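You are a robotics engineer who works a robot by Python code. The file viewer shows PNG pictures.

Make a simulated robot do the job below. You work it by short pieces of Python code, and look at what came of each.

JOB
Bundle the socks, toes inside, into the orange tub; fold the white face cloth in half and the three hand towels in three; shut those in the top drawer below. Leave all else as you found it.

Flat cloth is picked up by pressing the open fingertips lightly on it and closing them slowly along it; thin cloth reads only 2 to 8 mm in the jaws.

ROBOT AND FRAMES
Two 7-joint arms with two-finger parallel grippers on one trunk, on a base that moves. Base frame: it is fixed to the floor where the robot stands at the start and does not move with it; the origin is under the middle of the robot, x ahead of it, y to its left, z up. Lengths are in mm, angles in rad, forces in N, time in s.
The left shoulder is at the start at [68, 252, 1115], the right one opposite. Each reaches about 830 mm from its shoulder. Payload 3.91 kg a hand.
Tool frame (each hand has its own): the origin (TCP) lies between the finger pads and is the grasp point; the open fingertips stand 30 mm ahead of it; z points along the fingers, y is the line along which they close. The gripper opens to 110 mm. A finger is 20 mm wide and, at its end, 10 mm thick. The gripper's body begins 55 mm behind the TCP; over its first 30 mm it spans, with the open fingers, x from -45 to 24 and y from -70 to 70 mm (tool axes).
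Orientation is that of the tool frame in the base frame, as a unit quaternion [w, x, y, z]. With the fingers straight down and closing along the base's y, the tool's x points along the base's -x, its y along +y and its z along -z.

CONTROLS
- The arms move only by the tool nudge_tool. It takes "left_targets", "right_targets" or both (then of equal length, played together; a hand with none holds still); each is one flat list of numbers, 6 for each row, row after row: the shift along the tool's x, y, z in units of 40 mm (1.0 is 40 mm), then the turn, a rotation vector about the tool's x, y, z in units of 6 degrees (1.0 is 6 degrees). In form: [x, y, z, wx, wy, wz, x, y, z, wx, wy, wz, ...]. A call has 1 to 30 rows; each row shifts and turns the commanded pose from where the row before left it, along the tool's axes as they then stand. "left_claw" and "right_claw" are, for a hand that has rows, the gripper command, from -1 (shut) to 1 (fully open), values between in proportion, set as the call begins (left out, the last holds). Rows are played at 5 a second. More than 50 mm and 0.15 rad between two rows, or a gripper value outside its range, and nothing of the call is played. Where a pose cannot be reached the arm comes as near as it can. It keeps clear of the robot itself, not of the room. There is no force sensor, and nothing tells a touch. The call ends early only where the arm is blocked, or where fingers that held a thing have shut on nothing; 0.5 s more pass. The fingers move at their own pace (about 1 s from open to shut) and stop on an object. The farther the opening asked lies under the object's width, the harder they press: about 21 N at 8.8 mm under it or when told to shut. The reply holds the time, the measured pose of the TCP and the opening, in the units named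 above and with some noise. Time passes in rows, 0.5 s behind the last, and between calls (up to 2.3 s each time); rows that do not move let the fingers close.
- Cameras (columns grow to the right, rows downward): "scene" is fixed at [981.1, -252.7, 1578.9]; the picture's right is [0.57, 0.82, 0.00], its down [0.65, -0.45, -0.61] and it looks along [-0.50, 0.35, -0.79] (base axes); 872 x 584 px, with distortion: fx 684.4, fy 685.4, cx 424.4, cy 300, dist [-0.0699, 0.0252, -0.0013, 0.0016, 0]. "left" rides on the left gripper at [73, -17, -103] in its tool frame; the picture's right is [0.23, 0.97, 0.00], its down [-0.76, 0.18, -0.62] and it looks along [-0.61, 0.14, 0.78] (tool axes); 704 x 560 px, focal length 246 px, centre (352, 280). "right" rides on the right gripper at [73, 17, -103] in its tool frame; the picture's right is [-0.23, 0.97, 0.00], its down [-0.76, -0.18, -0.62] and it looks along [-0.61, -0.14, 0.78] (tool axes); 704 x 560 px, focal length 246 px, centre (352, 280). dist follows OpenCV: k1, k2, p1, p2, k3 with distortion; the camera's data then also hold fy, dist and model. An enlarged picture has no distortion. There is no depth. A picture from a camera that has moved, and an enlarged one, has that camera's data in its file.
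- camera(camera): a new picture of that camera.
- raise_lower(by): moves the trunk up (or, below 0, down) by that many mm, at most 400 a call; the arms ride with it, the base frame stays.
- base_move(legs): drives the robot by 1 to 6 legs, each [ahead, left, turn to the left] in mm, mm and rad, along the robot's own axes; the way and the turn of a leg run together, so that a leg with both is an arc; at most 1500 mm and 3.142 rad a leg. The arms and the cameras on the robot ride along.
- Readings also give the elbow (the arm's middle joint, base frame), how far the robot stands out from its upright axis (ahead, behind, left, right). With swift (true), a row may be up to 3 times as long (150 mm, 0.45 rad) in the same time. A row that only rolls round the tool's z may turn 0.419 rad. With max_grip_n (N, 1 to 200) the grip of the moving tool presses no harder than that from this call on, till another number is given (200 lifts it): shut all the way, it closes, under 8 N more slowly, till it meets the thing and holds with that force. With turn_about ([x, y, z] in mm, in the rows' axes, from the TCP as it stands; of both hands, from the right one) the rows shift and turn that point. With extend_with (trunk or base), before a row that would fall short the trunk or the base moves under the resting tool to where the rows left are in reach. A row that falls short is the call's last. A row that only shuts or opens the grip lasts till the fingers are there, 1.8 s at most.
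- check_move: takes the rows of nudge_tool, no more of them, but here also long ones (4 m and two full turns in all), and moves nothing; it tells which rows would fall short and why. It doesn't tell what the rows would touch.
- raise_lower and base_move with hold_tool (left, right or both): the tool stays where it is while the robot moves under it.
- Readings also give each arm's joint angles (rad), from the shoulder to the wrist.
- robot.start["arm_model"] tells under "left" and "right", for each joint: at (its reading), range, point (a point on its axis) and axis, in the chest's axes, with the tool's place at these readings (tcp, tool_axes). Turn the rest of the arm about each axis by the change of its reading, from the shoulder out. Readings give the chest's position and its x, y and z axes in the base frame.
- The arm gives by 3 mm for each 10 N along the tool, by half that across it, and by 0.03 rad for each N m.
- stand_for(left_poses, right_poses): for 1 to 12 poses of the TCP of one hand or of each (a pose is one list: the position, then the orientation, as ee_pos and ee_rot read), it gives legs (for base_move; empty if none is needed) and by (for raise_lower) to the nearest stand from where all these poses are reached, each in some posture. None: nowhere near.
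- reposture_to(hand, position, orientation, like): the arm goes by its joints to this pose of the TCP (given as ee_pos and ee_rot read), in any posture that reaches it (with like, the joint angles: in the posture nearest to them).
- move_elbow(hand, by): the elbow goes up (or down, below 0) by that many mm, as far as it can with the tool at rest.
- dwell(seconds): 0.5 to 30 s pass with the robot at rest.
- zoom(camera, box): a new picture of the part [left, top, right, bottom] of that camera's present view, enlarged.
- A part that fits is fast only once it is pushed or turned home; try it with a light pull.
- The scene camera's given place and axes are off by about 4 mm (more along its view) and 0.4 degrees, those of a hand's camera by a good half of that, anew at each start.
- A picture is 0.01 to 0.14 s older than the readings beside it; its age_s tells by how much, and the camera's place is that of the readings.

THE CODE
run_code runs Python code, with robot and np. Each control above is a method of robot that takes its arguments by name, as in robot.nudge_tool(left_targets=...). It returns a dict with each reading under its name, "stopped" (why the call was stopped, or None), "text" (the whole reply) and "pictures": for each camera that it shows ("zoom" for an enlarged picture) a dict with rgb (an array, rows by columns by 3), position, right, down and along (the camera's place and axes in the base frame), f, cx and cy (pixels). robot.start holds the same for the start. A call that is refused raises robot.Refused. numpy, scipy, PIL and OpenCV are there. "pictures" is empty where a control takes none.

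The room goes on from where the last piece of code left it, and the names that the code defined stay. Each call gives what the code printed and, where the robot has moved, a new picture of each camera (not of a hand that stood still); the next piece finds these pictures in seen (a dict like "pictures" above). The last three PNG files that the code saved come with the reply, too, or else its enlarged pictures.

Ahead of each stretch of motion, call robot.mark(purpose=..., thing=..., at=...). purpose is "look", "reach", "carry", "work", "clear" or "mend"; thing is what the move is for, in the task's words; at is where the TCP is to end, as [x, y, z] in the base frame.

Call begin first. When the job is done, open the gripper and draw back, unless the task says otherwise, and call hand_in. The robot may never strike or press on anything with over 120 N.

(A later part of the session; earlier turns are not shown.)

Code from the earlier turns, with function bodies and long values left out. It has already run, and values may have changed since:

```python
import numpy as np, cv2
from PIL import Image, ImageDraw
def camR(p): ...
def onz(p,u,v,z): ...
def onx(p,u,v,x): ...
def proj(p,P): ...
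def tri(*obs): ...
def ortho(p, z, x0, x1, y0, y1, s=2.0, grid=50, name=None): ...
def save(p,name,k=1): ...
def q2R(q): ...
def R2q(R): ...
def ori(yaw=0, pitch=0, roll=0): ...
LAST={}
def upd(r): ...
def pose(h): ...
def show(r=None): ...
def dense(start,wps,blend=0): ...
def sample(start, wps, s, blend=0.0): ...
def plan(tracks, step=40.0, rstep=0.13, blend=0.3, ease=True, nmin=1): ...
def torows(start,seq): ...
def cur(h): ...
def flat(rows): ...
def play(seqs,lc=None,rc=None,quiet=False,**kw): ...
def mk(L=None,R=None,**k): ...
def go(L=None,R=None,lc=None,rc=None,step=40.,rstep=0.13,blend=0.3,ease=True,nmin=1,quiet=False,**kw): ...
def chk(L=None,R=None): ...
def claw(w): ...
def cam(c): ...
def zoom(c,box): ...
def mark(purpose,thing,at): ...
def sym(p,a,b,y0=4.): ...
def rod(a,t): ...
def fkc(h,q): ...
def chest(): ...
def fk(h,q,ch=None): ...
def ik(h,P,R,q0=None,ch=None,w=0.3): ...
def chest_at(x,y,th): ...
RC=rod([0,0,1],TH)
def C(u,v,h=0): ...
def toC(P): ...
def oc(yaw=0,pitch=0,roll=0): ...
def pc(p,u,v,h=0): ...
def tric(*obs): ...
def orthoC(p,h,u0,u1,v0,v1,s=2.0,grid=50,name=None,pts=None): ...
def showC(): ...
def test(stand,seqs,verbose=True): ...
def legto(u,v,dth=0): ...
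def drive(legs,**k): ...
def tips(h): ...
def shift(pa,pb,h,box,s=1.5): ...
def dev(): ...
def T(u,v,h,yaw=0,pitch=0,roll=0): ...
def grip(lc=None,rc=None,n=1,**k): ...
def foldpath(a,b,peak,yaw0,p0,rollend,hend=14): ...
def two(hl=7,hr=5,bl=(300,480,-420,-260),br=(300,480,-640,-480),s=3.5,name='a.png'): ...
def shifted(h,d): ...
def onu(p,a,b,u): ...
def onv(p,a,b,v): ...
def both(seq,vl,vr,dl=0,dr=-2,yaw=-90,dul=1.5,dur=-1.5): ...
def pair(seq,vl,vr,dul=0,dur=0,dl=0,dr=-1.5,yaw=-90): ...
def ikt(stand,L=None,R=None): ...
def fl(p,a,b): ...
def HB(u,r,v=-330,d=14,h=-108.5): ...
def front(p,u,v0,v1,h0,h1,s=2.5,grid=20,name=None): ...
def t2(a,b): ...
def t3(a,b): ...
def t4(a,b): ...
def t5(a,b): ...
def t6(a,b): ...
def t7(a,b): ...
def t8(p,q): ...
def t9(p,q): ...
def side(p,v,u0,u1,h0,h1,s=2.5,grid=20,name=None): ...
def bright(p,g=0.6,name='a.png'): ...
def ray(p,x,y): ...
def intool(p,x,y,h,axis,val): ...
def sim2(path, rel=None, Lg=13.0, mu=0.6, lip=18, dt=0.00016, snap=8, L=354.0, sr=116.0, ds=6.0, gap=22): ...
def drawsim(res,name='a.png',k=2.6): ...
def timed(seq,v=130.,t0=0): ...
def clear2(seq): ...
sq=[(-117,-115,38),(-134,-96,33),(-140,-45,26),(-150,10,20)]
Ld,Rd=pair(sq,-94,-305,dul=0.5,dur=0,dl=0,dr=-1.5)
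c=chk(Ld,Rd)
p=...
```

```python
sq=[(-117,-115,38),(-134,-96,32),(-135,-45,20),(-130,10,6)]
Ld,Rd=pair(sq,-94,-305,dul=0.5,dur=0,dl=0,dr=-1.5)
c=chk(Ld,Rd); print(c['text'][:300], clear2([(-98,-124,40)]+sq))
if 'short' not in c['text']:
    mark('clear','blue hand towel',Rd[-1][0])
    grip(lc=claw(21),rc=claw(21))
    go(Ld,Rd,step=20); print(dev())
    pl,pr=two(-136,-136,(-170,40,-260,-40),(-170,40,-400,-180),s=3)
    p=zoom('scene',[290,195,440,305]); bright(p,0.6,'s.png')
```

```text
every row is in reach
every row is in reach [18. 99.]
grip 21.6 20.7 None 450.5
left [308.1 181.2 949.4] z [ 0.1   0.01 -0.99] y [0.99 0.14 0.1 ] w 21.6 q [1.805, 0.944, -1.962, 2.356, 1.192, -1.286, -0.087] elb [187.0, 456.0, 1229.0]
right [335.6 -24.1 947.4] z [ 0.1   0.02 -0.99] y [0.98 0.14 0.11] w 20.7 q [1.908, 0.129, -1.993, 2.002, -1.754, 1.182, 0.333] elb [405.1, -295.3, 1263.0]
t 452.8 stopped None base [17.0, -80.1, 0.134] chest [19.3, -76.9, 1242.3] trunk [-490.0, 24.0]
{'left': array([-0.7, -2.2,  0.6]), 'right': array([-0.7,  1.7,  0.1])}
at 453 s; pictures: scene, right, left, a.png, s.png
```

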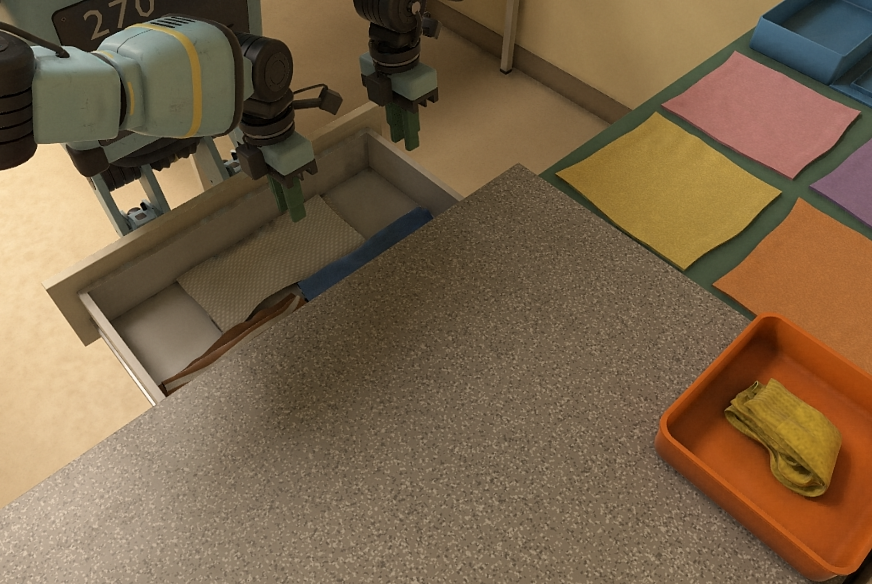

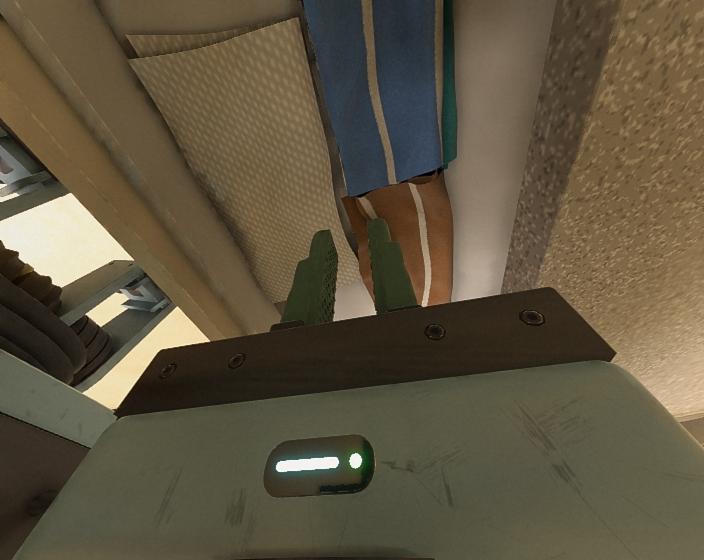

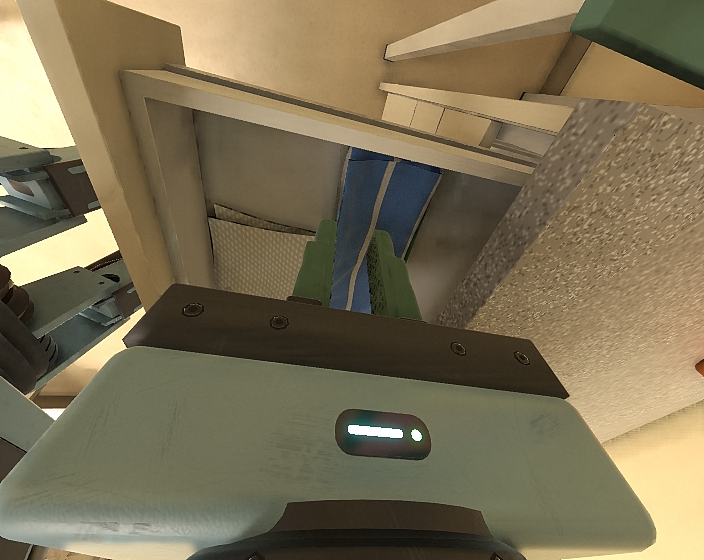

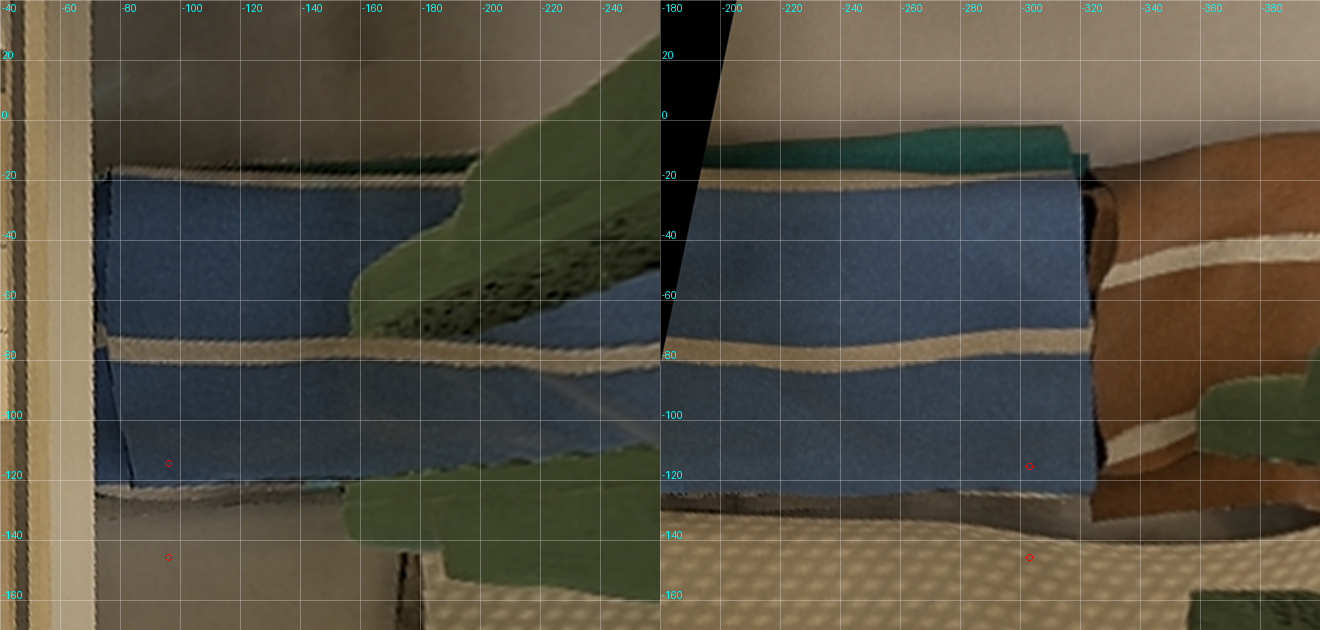

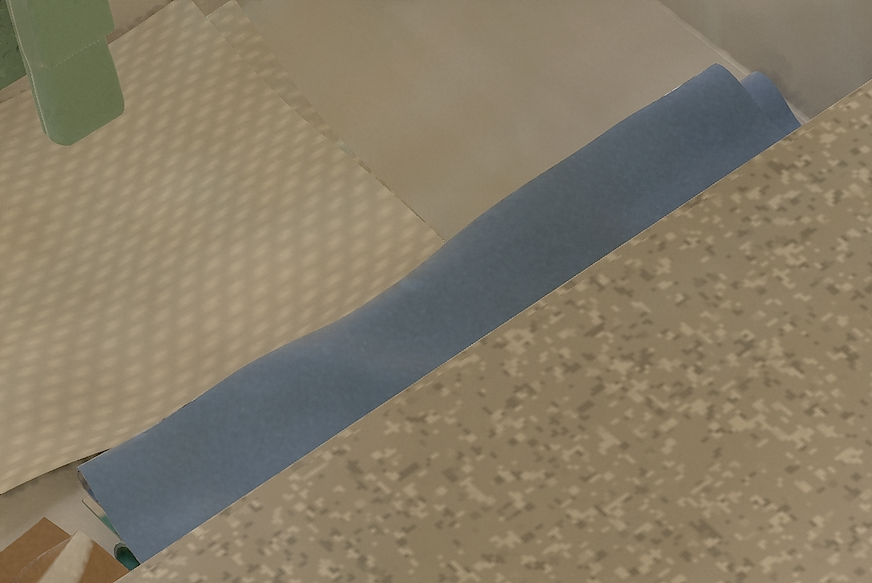

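```python
p=zoom('left',[325,130,455,215]); bright(p,0.5,'l.png')
p=zoom('right',[110,0,480,330]); a=orthoC(p,-148,-300,20,-600,-140,s=2.2,grid=50); Image.fromarray((255*(np.array(a)/255.)**0.65).astype('u1')).save('a.png')
p=zoom('scene',[60,130,460,410]); bright(p,0.7,'s.png')
```

```text
at 453 s; pictures: l.png, a.png, s.png
```

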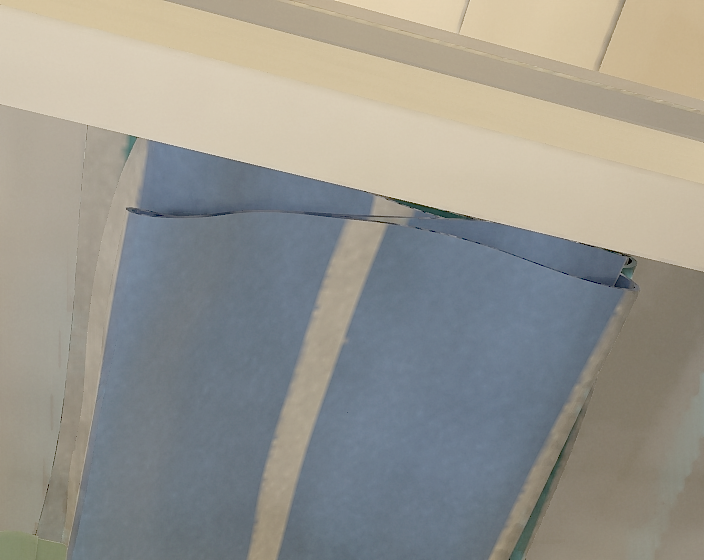

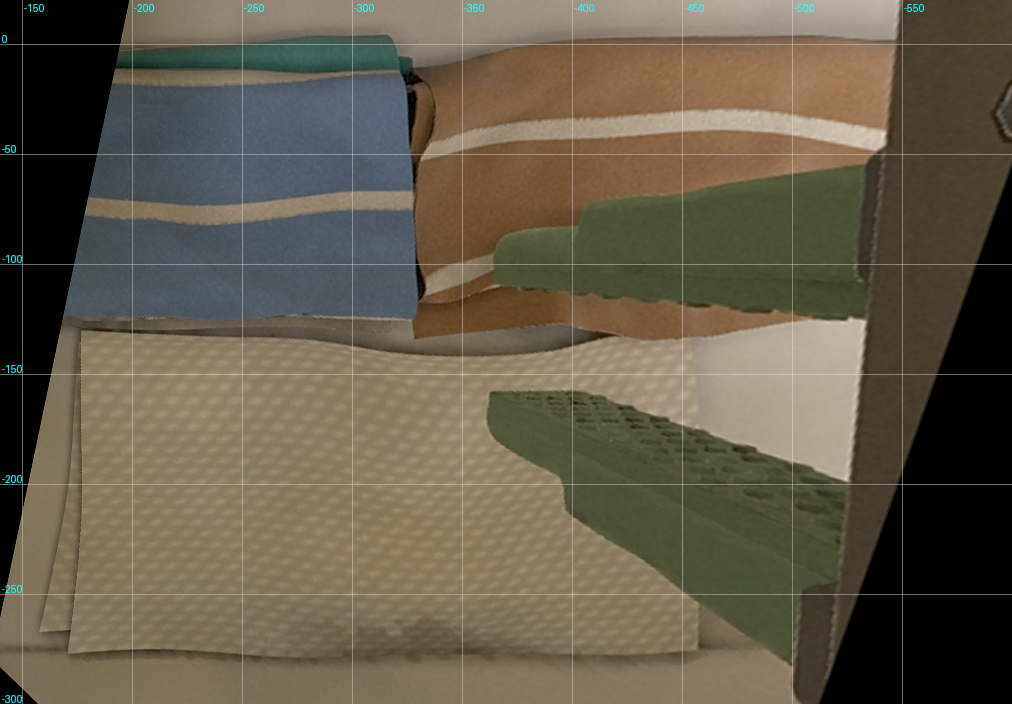

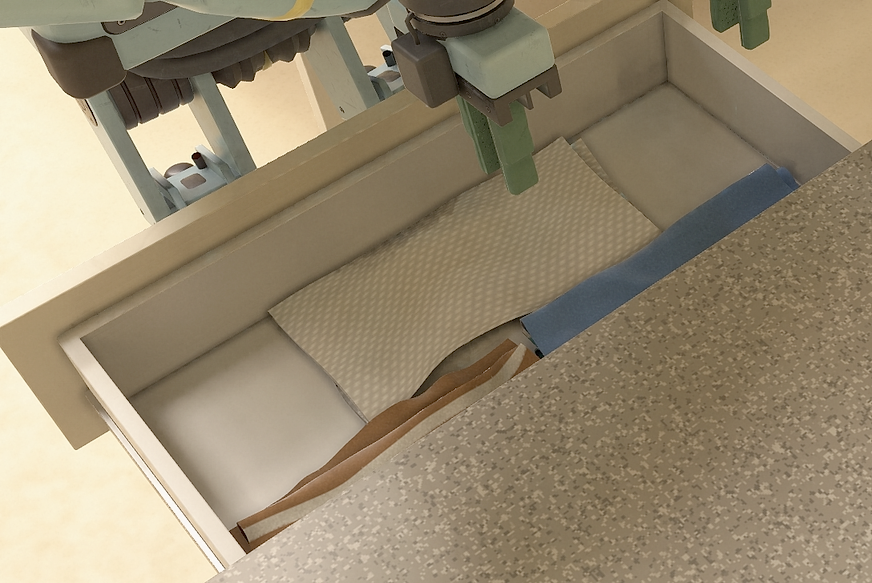

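```python
def pushpath(du=0,u0=-350,r0=35,v=-330):
    s=np.sin(np.radians(r0)); c_=np.cos(np.radians(r0))
    ap=[HB(u0+du,r0-8,v=v,d=-75),HB(u0+du,r0,v=v,d=-25),HB(u0+du,r0,v=v)]
    pu=[HB(u0*(1-t)+du,r0+(60-r0)*min(1,t*1.15),v=v) for t in(0.25,0.5,0.75,1.)]
    return ap,pu
for du in(140,165,190):
  for r0 in(25,38):
    ap,pu=pushpath(du,r0=r0)
    t=chk(None,ap+pu)['text']; print(du,r0,t[:230].split('\n')[0])
print(LAST['stands out'])
```

```text
every row is in reach
140 25 every row is in reach
right hand would fall short: row 1, 2 (row 1: the arm would meet the robot's body; short by 15.0 mm and 0.035 rad; another posture of the arm reaches the last pose; with extend_with the robot looks for a place from which the rows are in reach)
140 38 right hand would fall short: row 1, 2 (row 1: the arm would meet the robot's body; short by 15.0 mm and 0.035 rad; another posture of the arm reaches the last pose; with extend_with the robot looks for a place from which the rows 
every row is in reach
165 25 every row is in reach
every row is in reach
165 38 every row is in reach
every row is in reach
190 25 every row is in reach
every row is in reach
190 38 every row is in reach
[420.0, 280.0, 580.0, 340.0]
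at 453 s; pictures: scene
```

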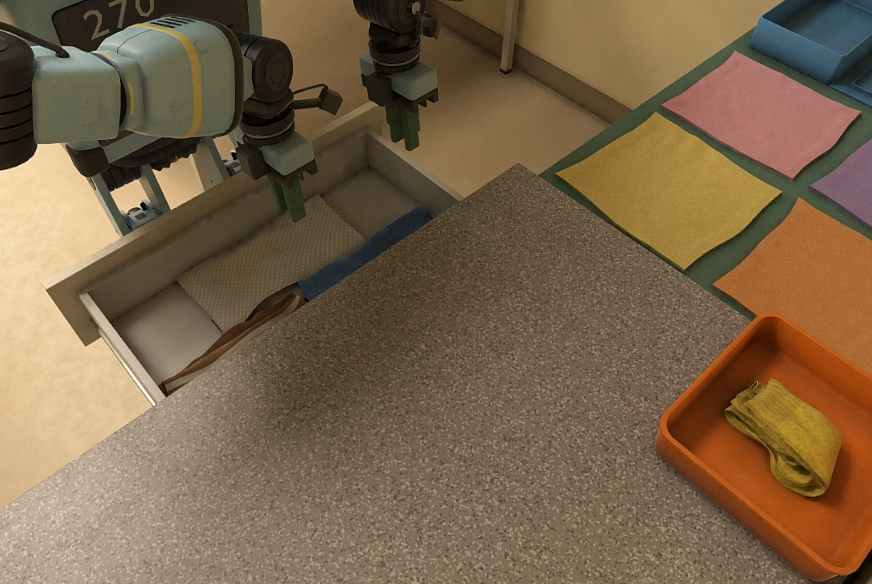

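```python
mark('reach','top drawer',C(-317,-305,38))
drive([legto(-627,-316)])
p=cam('right'); orthoC(p,-105,-420,-240,-480,-180,s=3,grid=20,name='a.png')
```

```text
None
left TCP [-301.9  -96.4   39.7] tip [-298.8  -96.4    9.9] w 21.6
right TCP [-302.6 -303.3   38. ] tip [-299.3 -303.2    8.2] w 20.7
base [-627.4 -313.2] -0.002
[-147.5, -99.7, 1242.4] [420.0, 280.0, 580.0, 340.0]
at 455 s; pictures: scene, right, left, a.png
```

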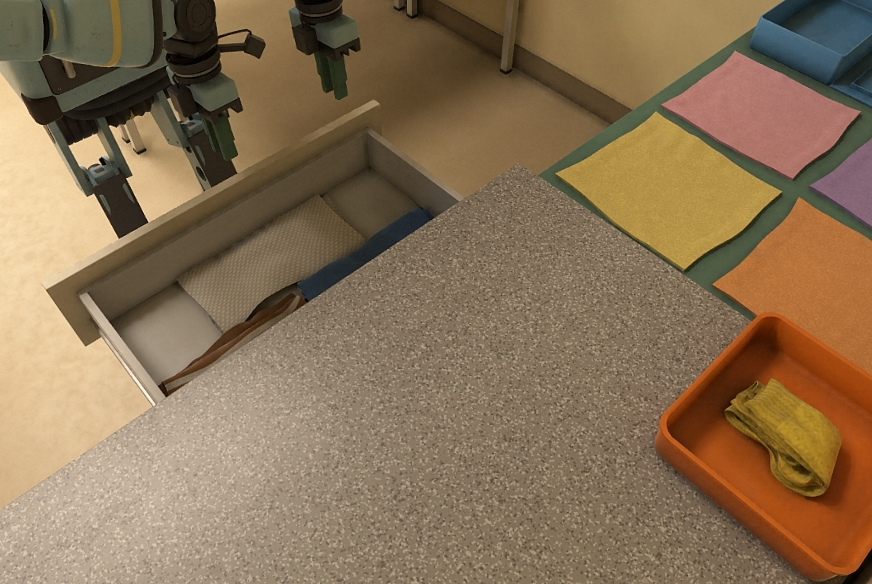

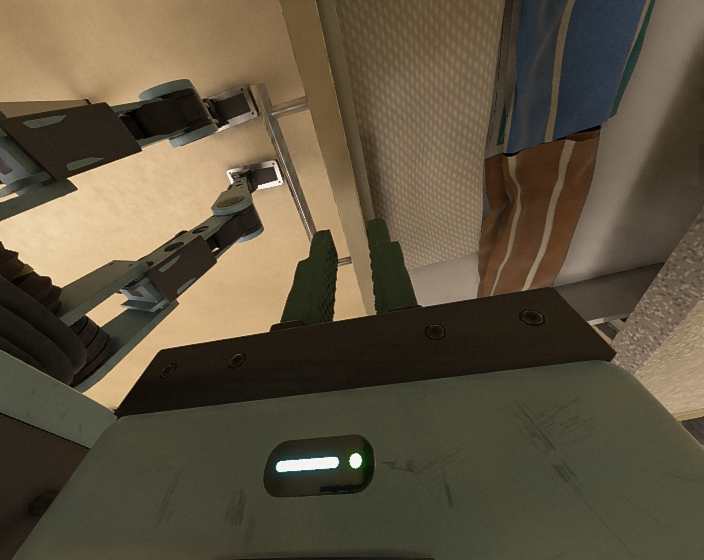

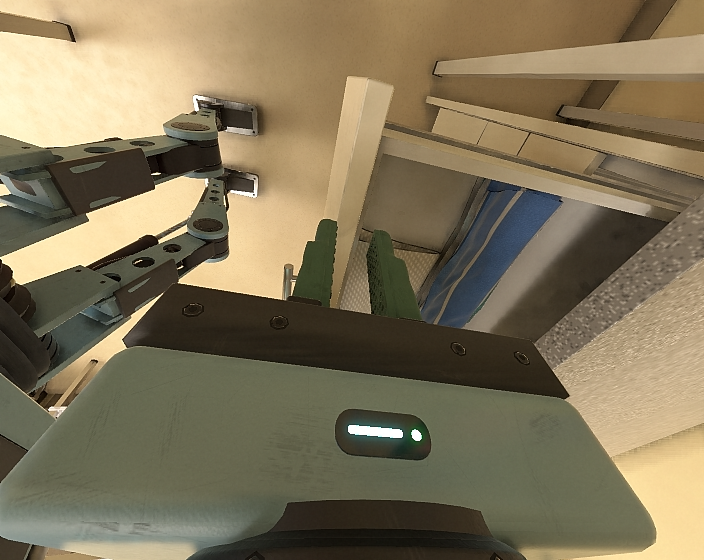

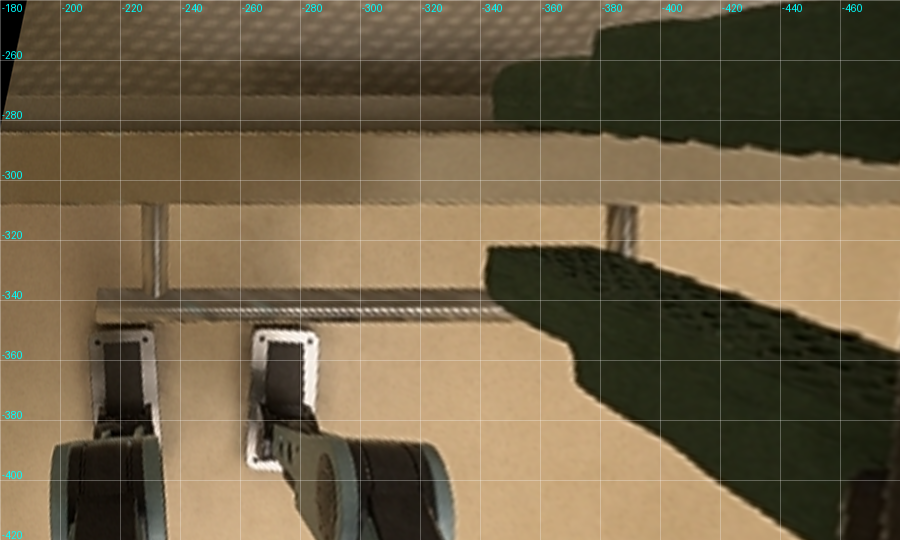

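```python
pl=zoom('left',[255,230,345,310]); pr=zoom('right',[225,60,335,170]); ps=cam('scene')
a=orthoC(pl,-105,-380,-280,-300,-180,s=4,grid=10); b=orthoC(pr,-105,-380,-280,-300,-180,s=4,grid=10); c_=orthoC(ps,-47,-380,-280,-300,-180,s=4,grid=10)
im=Image.new('RGB',(a.width*3,a.height)); [im.paste(x,(i*a.width,0)) for i,x in enumerate((a,b,c_))]; im.save('a.png')
print(toC(np.array(pl['position'])),toC(np.array(pr['position'])))
```

```text
[-330.46182919  -23.13502645  140.        ] [-296.79103814 -229.78450704  142.4       ]
at 455 s; pictures: a.png
```

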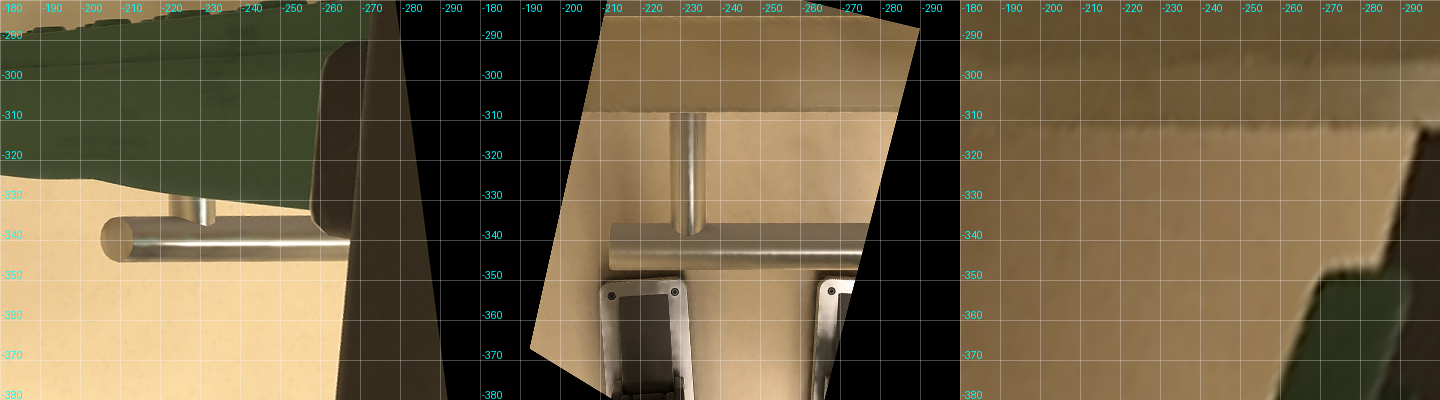

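```python
ap=[HB(-341,27,v=-315,d=-75),HB(-341,34,v=-315,d=-25),HB(-341,35,v=-315)]
c=chk(None,ap); print(c['text'][:200])
if 'short' not in c['text']:
    mark('reach','top drawer',ap[-1][0])
    go(R=ap,rc=claw(32),step=30); print(dev())
    p=zoom('right',[250,130,450,300]); bright(p,0.8,'r.png')
```

```text
every row is in reach
every row is in reach
left [140.1 158.1 949.1] z [ 0.1   0.01 -0.99] y [0.99 0.14 0.1 ] w 21.6 q [1.806, 0.944, -1.962, 2.358, 1.19, -1.286, -0.086] elb [19.1, 432.9, 1228.0]
right [122.  -65.3 814. ] z [ 0.57  0.08 -0.82] y [0.81 0.11 0.57] w 31.7 q [1.602, -0.148, -2.393, 2.012, -2.555, 1.478, 0.988] elb [208.1, -235.1, 1153.1]
t 456.9 stopped None base [-152.4, -100.6, 0.134] chest [-148.4, -99.7, 1242.1] trunk [-491.0, 24.0]
{'right': array([-0.9, -0.2,  0.4])}
at 457 s; pictures: scene, right, r.png
```

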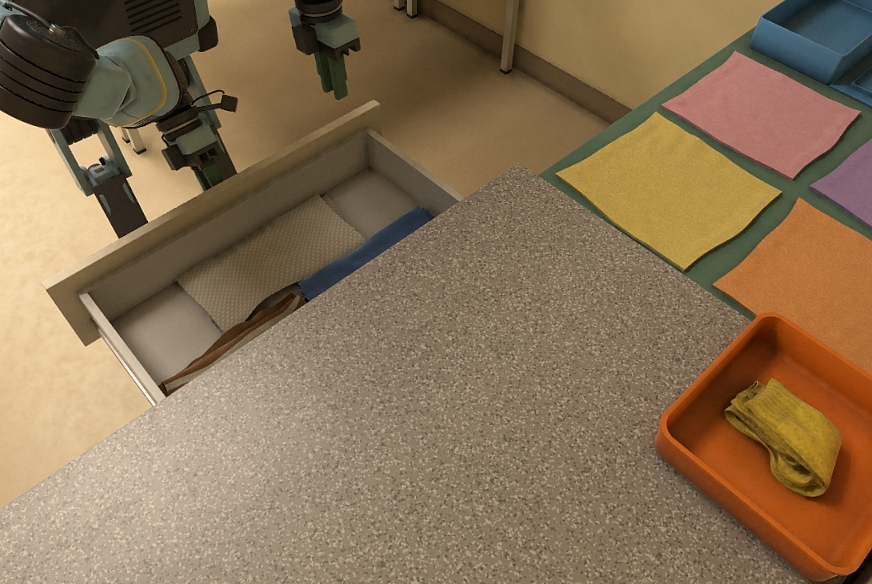

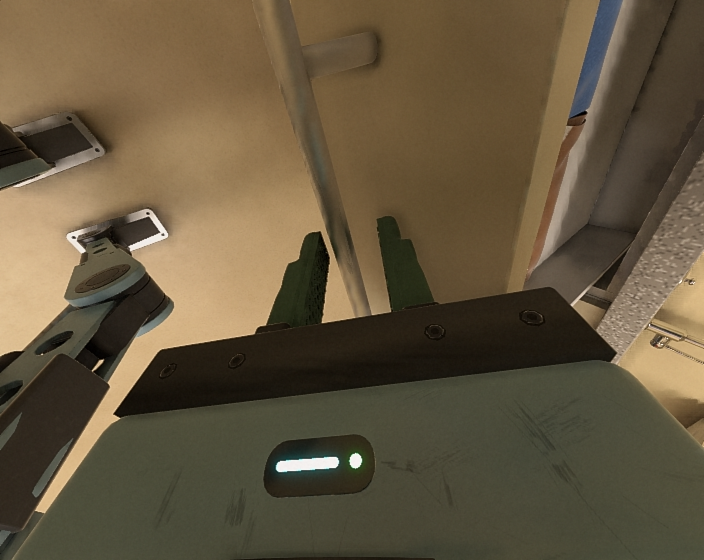

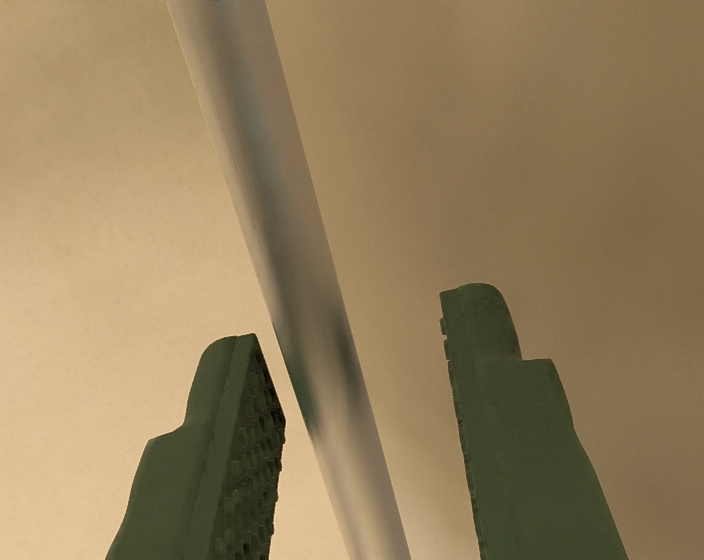

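```python
p=zoom('right',[250,130,450,300]); P,R=pose('right')
def yz(x,y):
    o,d=ray(p,x,y); return R.inv().apply(o-P)[1:],R.inv().apply(d)[1:]
o,d1=yz(232,200); _,d2=yz(319,200); a1=np.arctan2(d1[0],d1[1]); a2=np.arctan2(d2[0],d2[1])
D=6/np.sin(abs(a2-a1)/2); am=(a1+a2)/2; print('bar y,z in tool',(o+D*np.array([np.sin(am),np.cos(am)])).round(1),'y if z=16:',(o[0]+(16-o[1])*np.tan(am)).round(1))
pu=[HB(u,r_,v=-315) for u,r_ in[(-260,42),(-170,50),(-85,57),(-14,60)]]
c=chk(None,pu+[HB(12,60,v=-315)]); print(c['text'][:200])
if 'short' not in c['text']:
    mark('work','top drawer',pu[-1][0])
    grip(rc=-1,max_grip_n=25); print(dev())
    if 7<LAST['right_gripper_width']<15:
        go(R=pu,step=24); print(dev())
```

```text
bar y,z in tool [-3.5 14.6] y if z=16: -3.7
every row is in reach
every row is in reach
grip 21.6 11.7 None 457.4
{'right': array([-2.1,  0. , -1.9])}
left [140. 158. 949.] z [ 0.1   0.01 -0.99] y [0.99 0.14 0.1 ] w 21.6 q [1.805, 0.944, -1.962, 2.356, 1.19, -1.286, -0.086] elb [19.1, 432.9, 1228.0]
right [442.3 -22.1 808.6] z [ 0.85  0.11 -0.51] y [0.5  0.07 0.86] w 11.7 q [1.508, -0.119, -2.386, 1.031, -2.829, 0.958, 0.658] elb [201.9, -246.1, 1124.0]
t 460.9 stopped None base [-152.3, -100.6, 0.134] chest [-148.6, -100.0, 1242.4] trunk [-491.0, 24.0]
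{'right': array([ 0. , -0.7,  0.1])}
at 461 s; pictures: scene, right, 757_zoom.png
```

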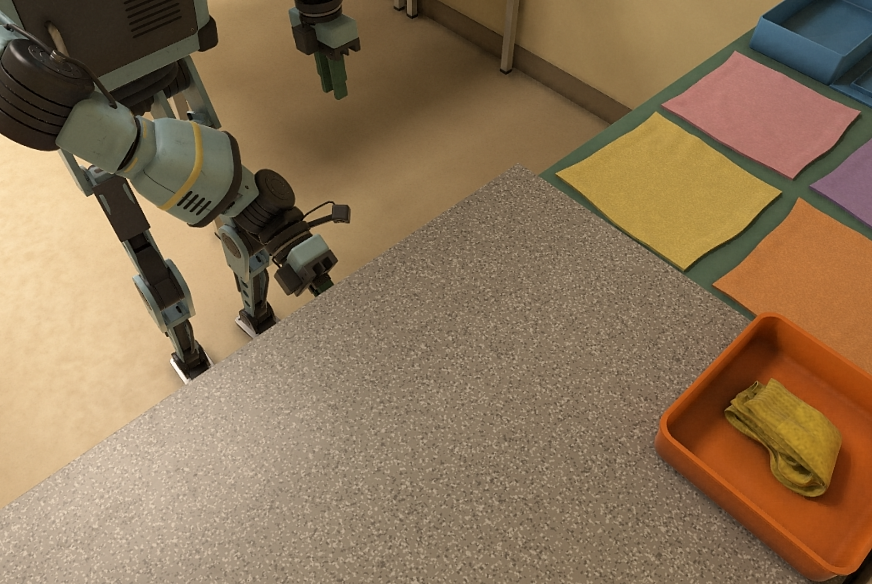

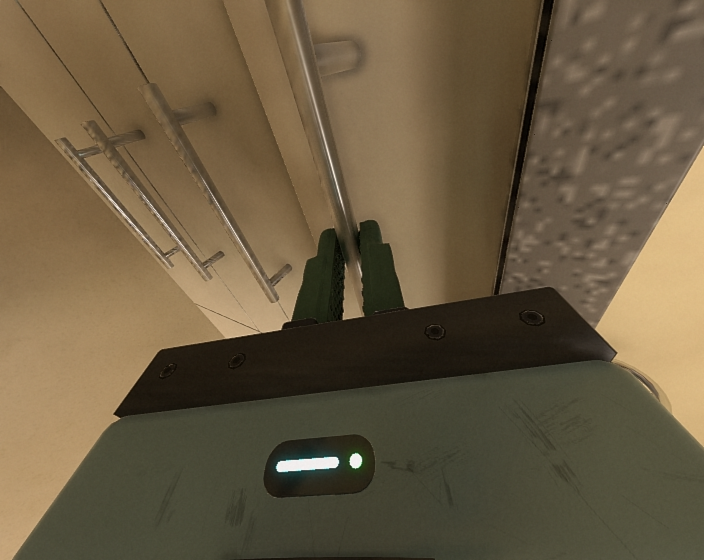

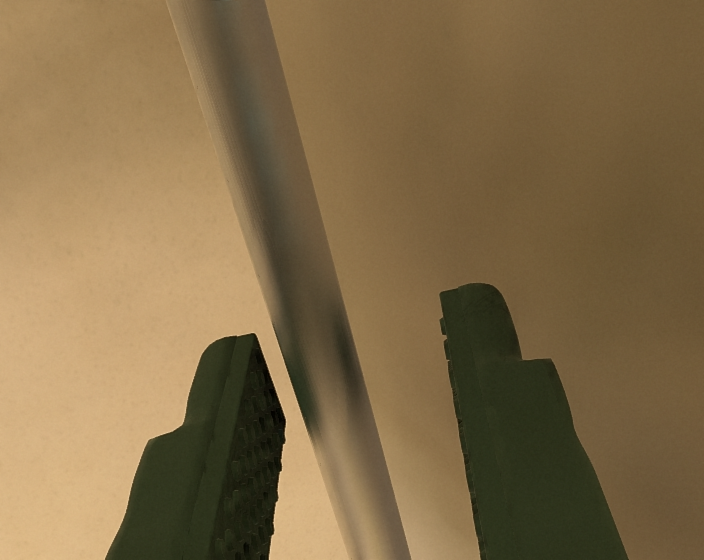

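```python
p=zoom('right',[30,0,390,330]); save(p,'r.png',1)
p0=cam('right')
def rayC(p,x,y):
    o,d=ray(p,x,y); return toC(o),d@RC
def barpos(p,a,b,L):
    o,d1=rayC(p,*a); _,d2=rayC(p,*b)
    k1=d1[[0,2]]/np.linalg.norm(d1[[0,2]]); k2=d2[[0,2]]/np.linalg.norm(d2[[0,2]])
    s1=d1[1]/np.linalg.norm(d1[[0,2]]); s2=d2[1]/np.linalg.norm(d2[[0,2]]); D=L/abs(s1-s2)
    return (o[[0,2]]+D*(k1+k2)/2).round(1),round(o[1]+D*s1),round(o[1]+D*s2)
print(toC(np.array(p0['position'])))
print(barpos(p0,(148,85),(274,301),200),barpos(p0,(88,123),(208,279),200),barpos(p0,(60,139),(169,266),200))
pz=zoom('right',[250,130,450,300]); p=pz; P,R=pose('right'); save(pz,'a.png',1)
```

```text
[-107.43537258 -241.4922788   -33.5       ]
(array([   3.6, -251.2]), -212, -412) (array([   6.2, -399. ]), -213, -413) (array([   8.2, -528. ]), -212, -412)
at 461 s; pictures: r.png, a.png
```

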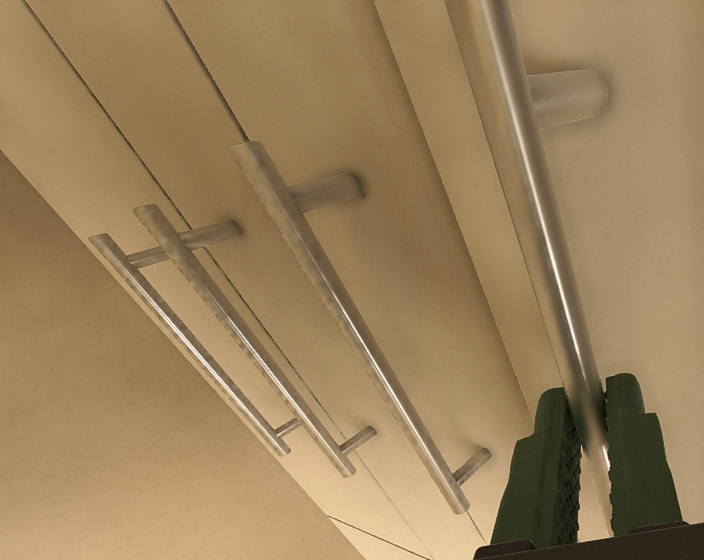

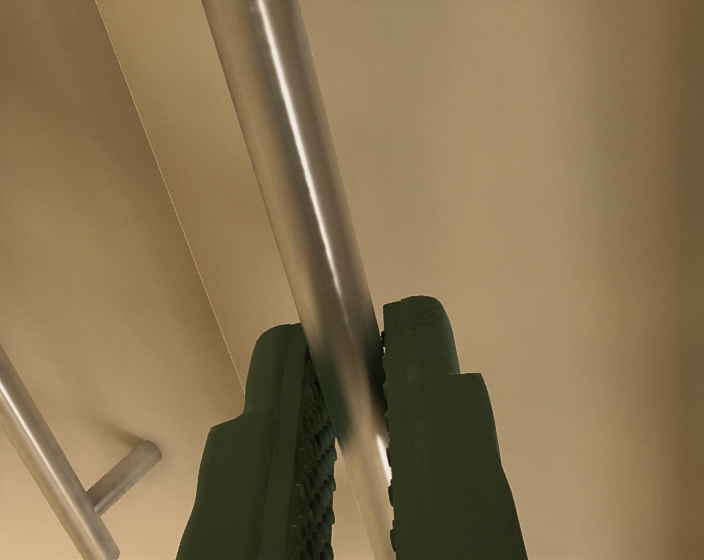

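```python
G=HB(7,60,v=-315)
mark('work','top drawer',G[0])
go(R=[G],step=6,quiet=True); print(dev(),LAST['right_gripper_width'])
p=zoom('right',[30,0,390,330]); save(p,'r.png',1)
```

```text
{'right': array([-5.3, -0.9,  0.5])} 11.7
at 462 s; pictures: scene, right, r.png
```

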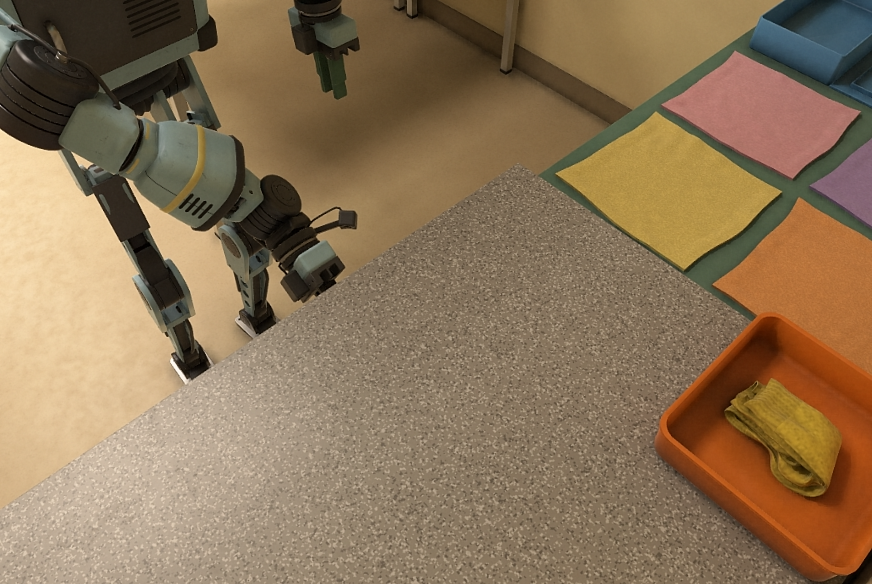

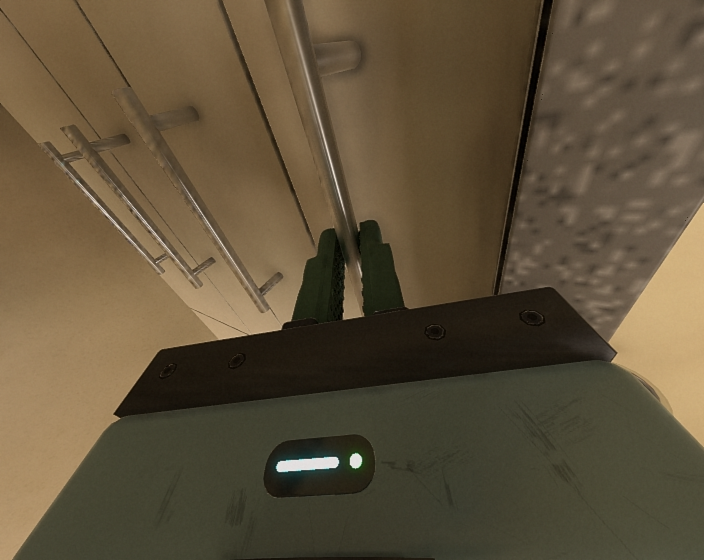

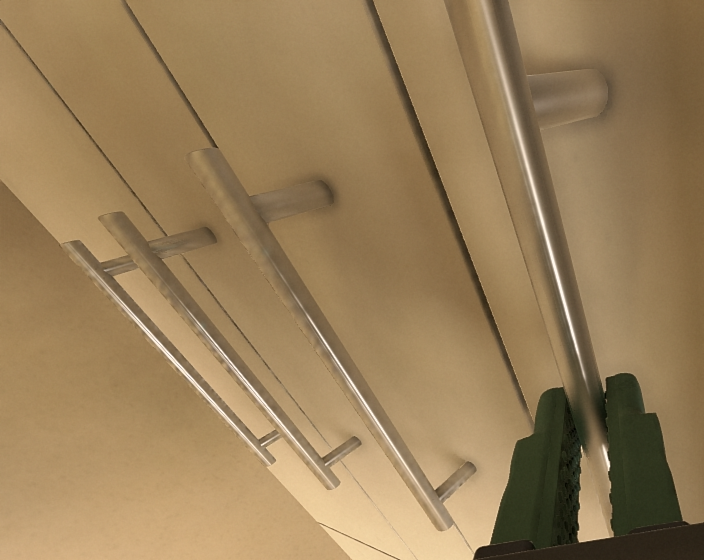

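```python
b1=[HB(3,60,v=-315,d=-45)]; b2=[T(-120,-345,-30,-90,0,45),T(-200,-400,10,-90,0,28)]
c=chk(None,b1+b2); print(c['text'][:200])
if 'short' not in c['text']:
    mark('clear','top drawer',b2[-1][0])
    grip(rc=claw(27))
    go(R=b1,step=30,quiet=True)
    go([cur('left')]*2,b2,lc=1,rc=1); 
    p=zoom('right',[150,20,560,340]); bright(p,0.8,'r.png')
    p=zoom('scene',[690,350,872,520]); save(p,'s.png',1)
```

```text
every row is in reach
every row is in reach
grip 21.6 26.6 None 463.0
left [140.1 158.1 949. ] z [ 0.1   0.01 -0.99] y [0.98 0.14 0.1 ] w 110.0 q [1.806, 0.944, -1.96, 2.358, 1.19, -1.288, -0.086] elb [19.1, 432.9, 1228.0]
right [ 268.9 -130.8  945.2] z [ 0.47  0.06 -0.88] y [0.87 0.12 0.47] w 110.0 q [2.035, 0.321, -2.246, 2.126, -2.234, 1.114, 0.475] elb [232.1, -386.1, 1294.9]
t 466.5 stopped None base [-152.4, -100.6, 0.134] chest [-148.3, -99.9, 1241.9] trunk [-491.0, 24.0]
at 467 s; pictures: scene, right, left, r.png, s.png
```

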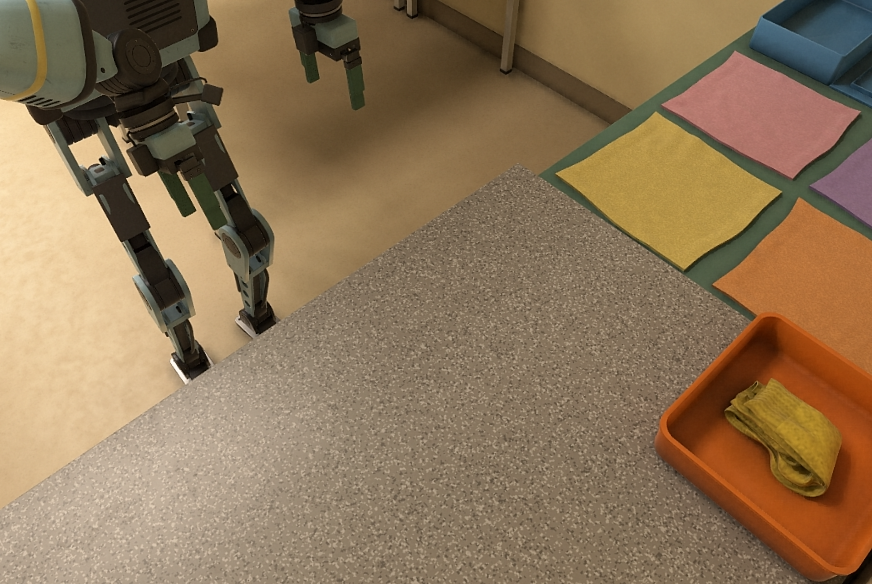

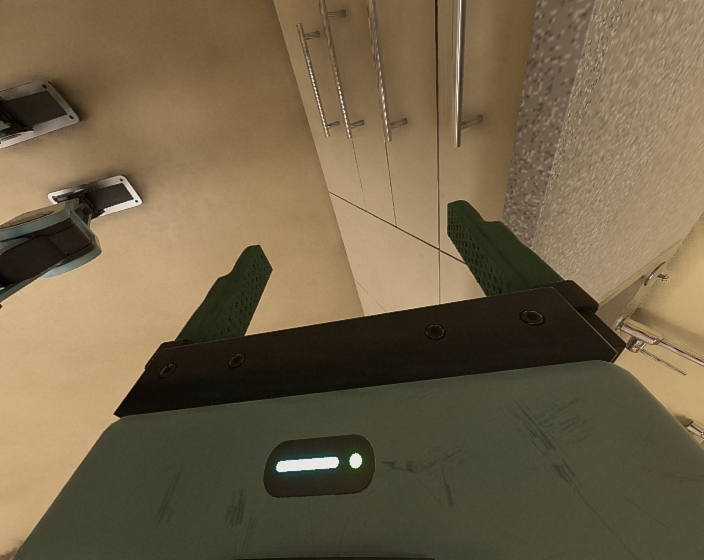

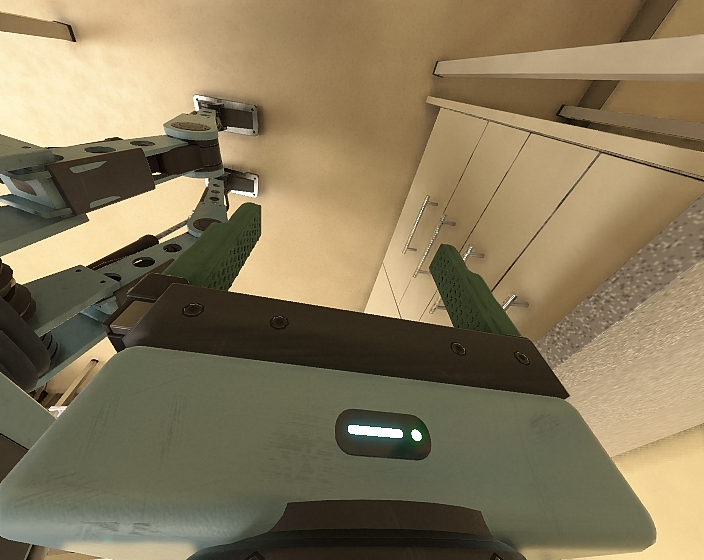

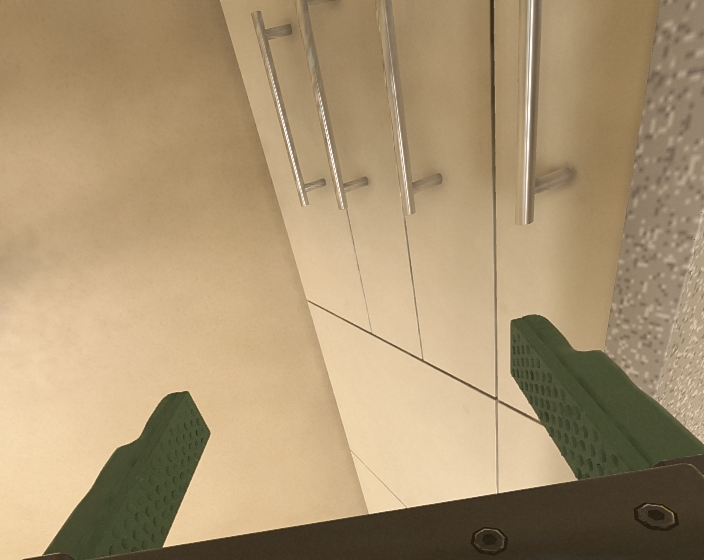

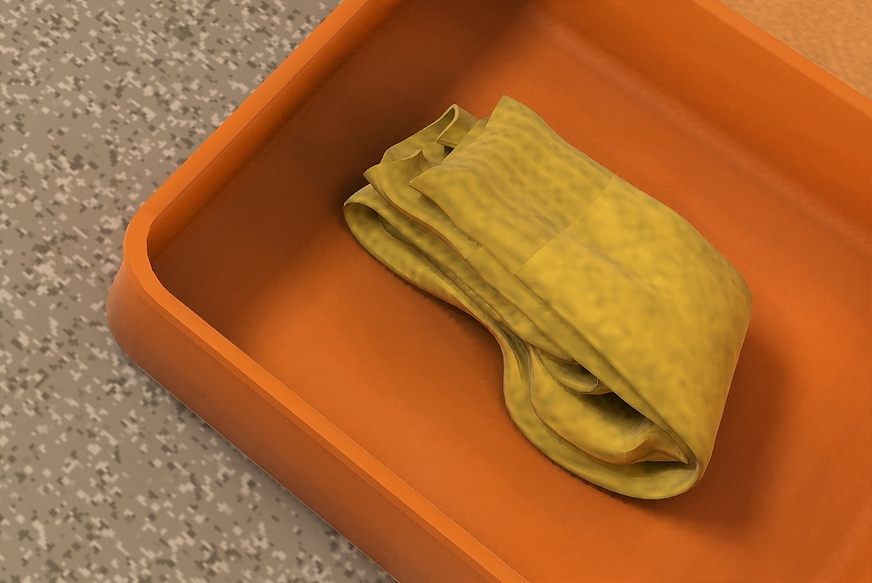

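Request:
hand_in()

```text
Handed in.
```

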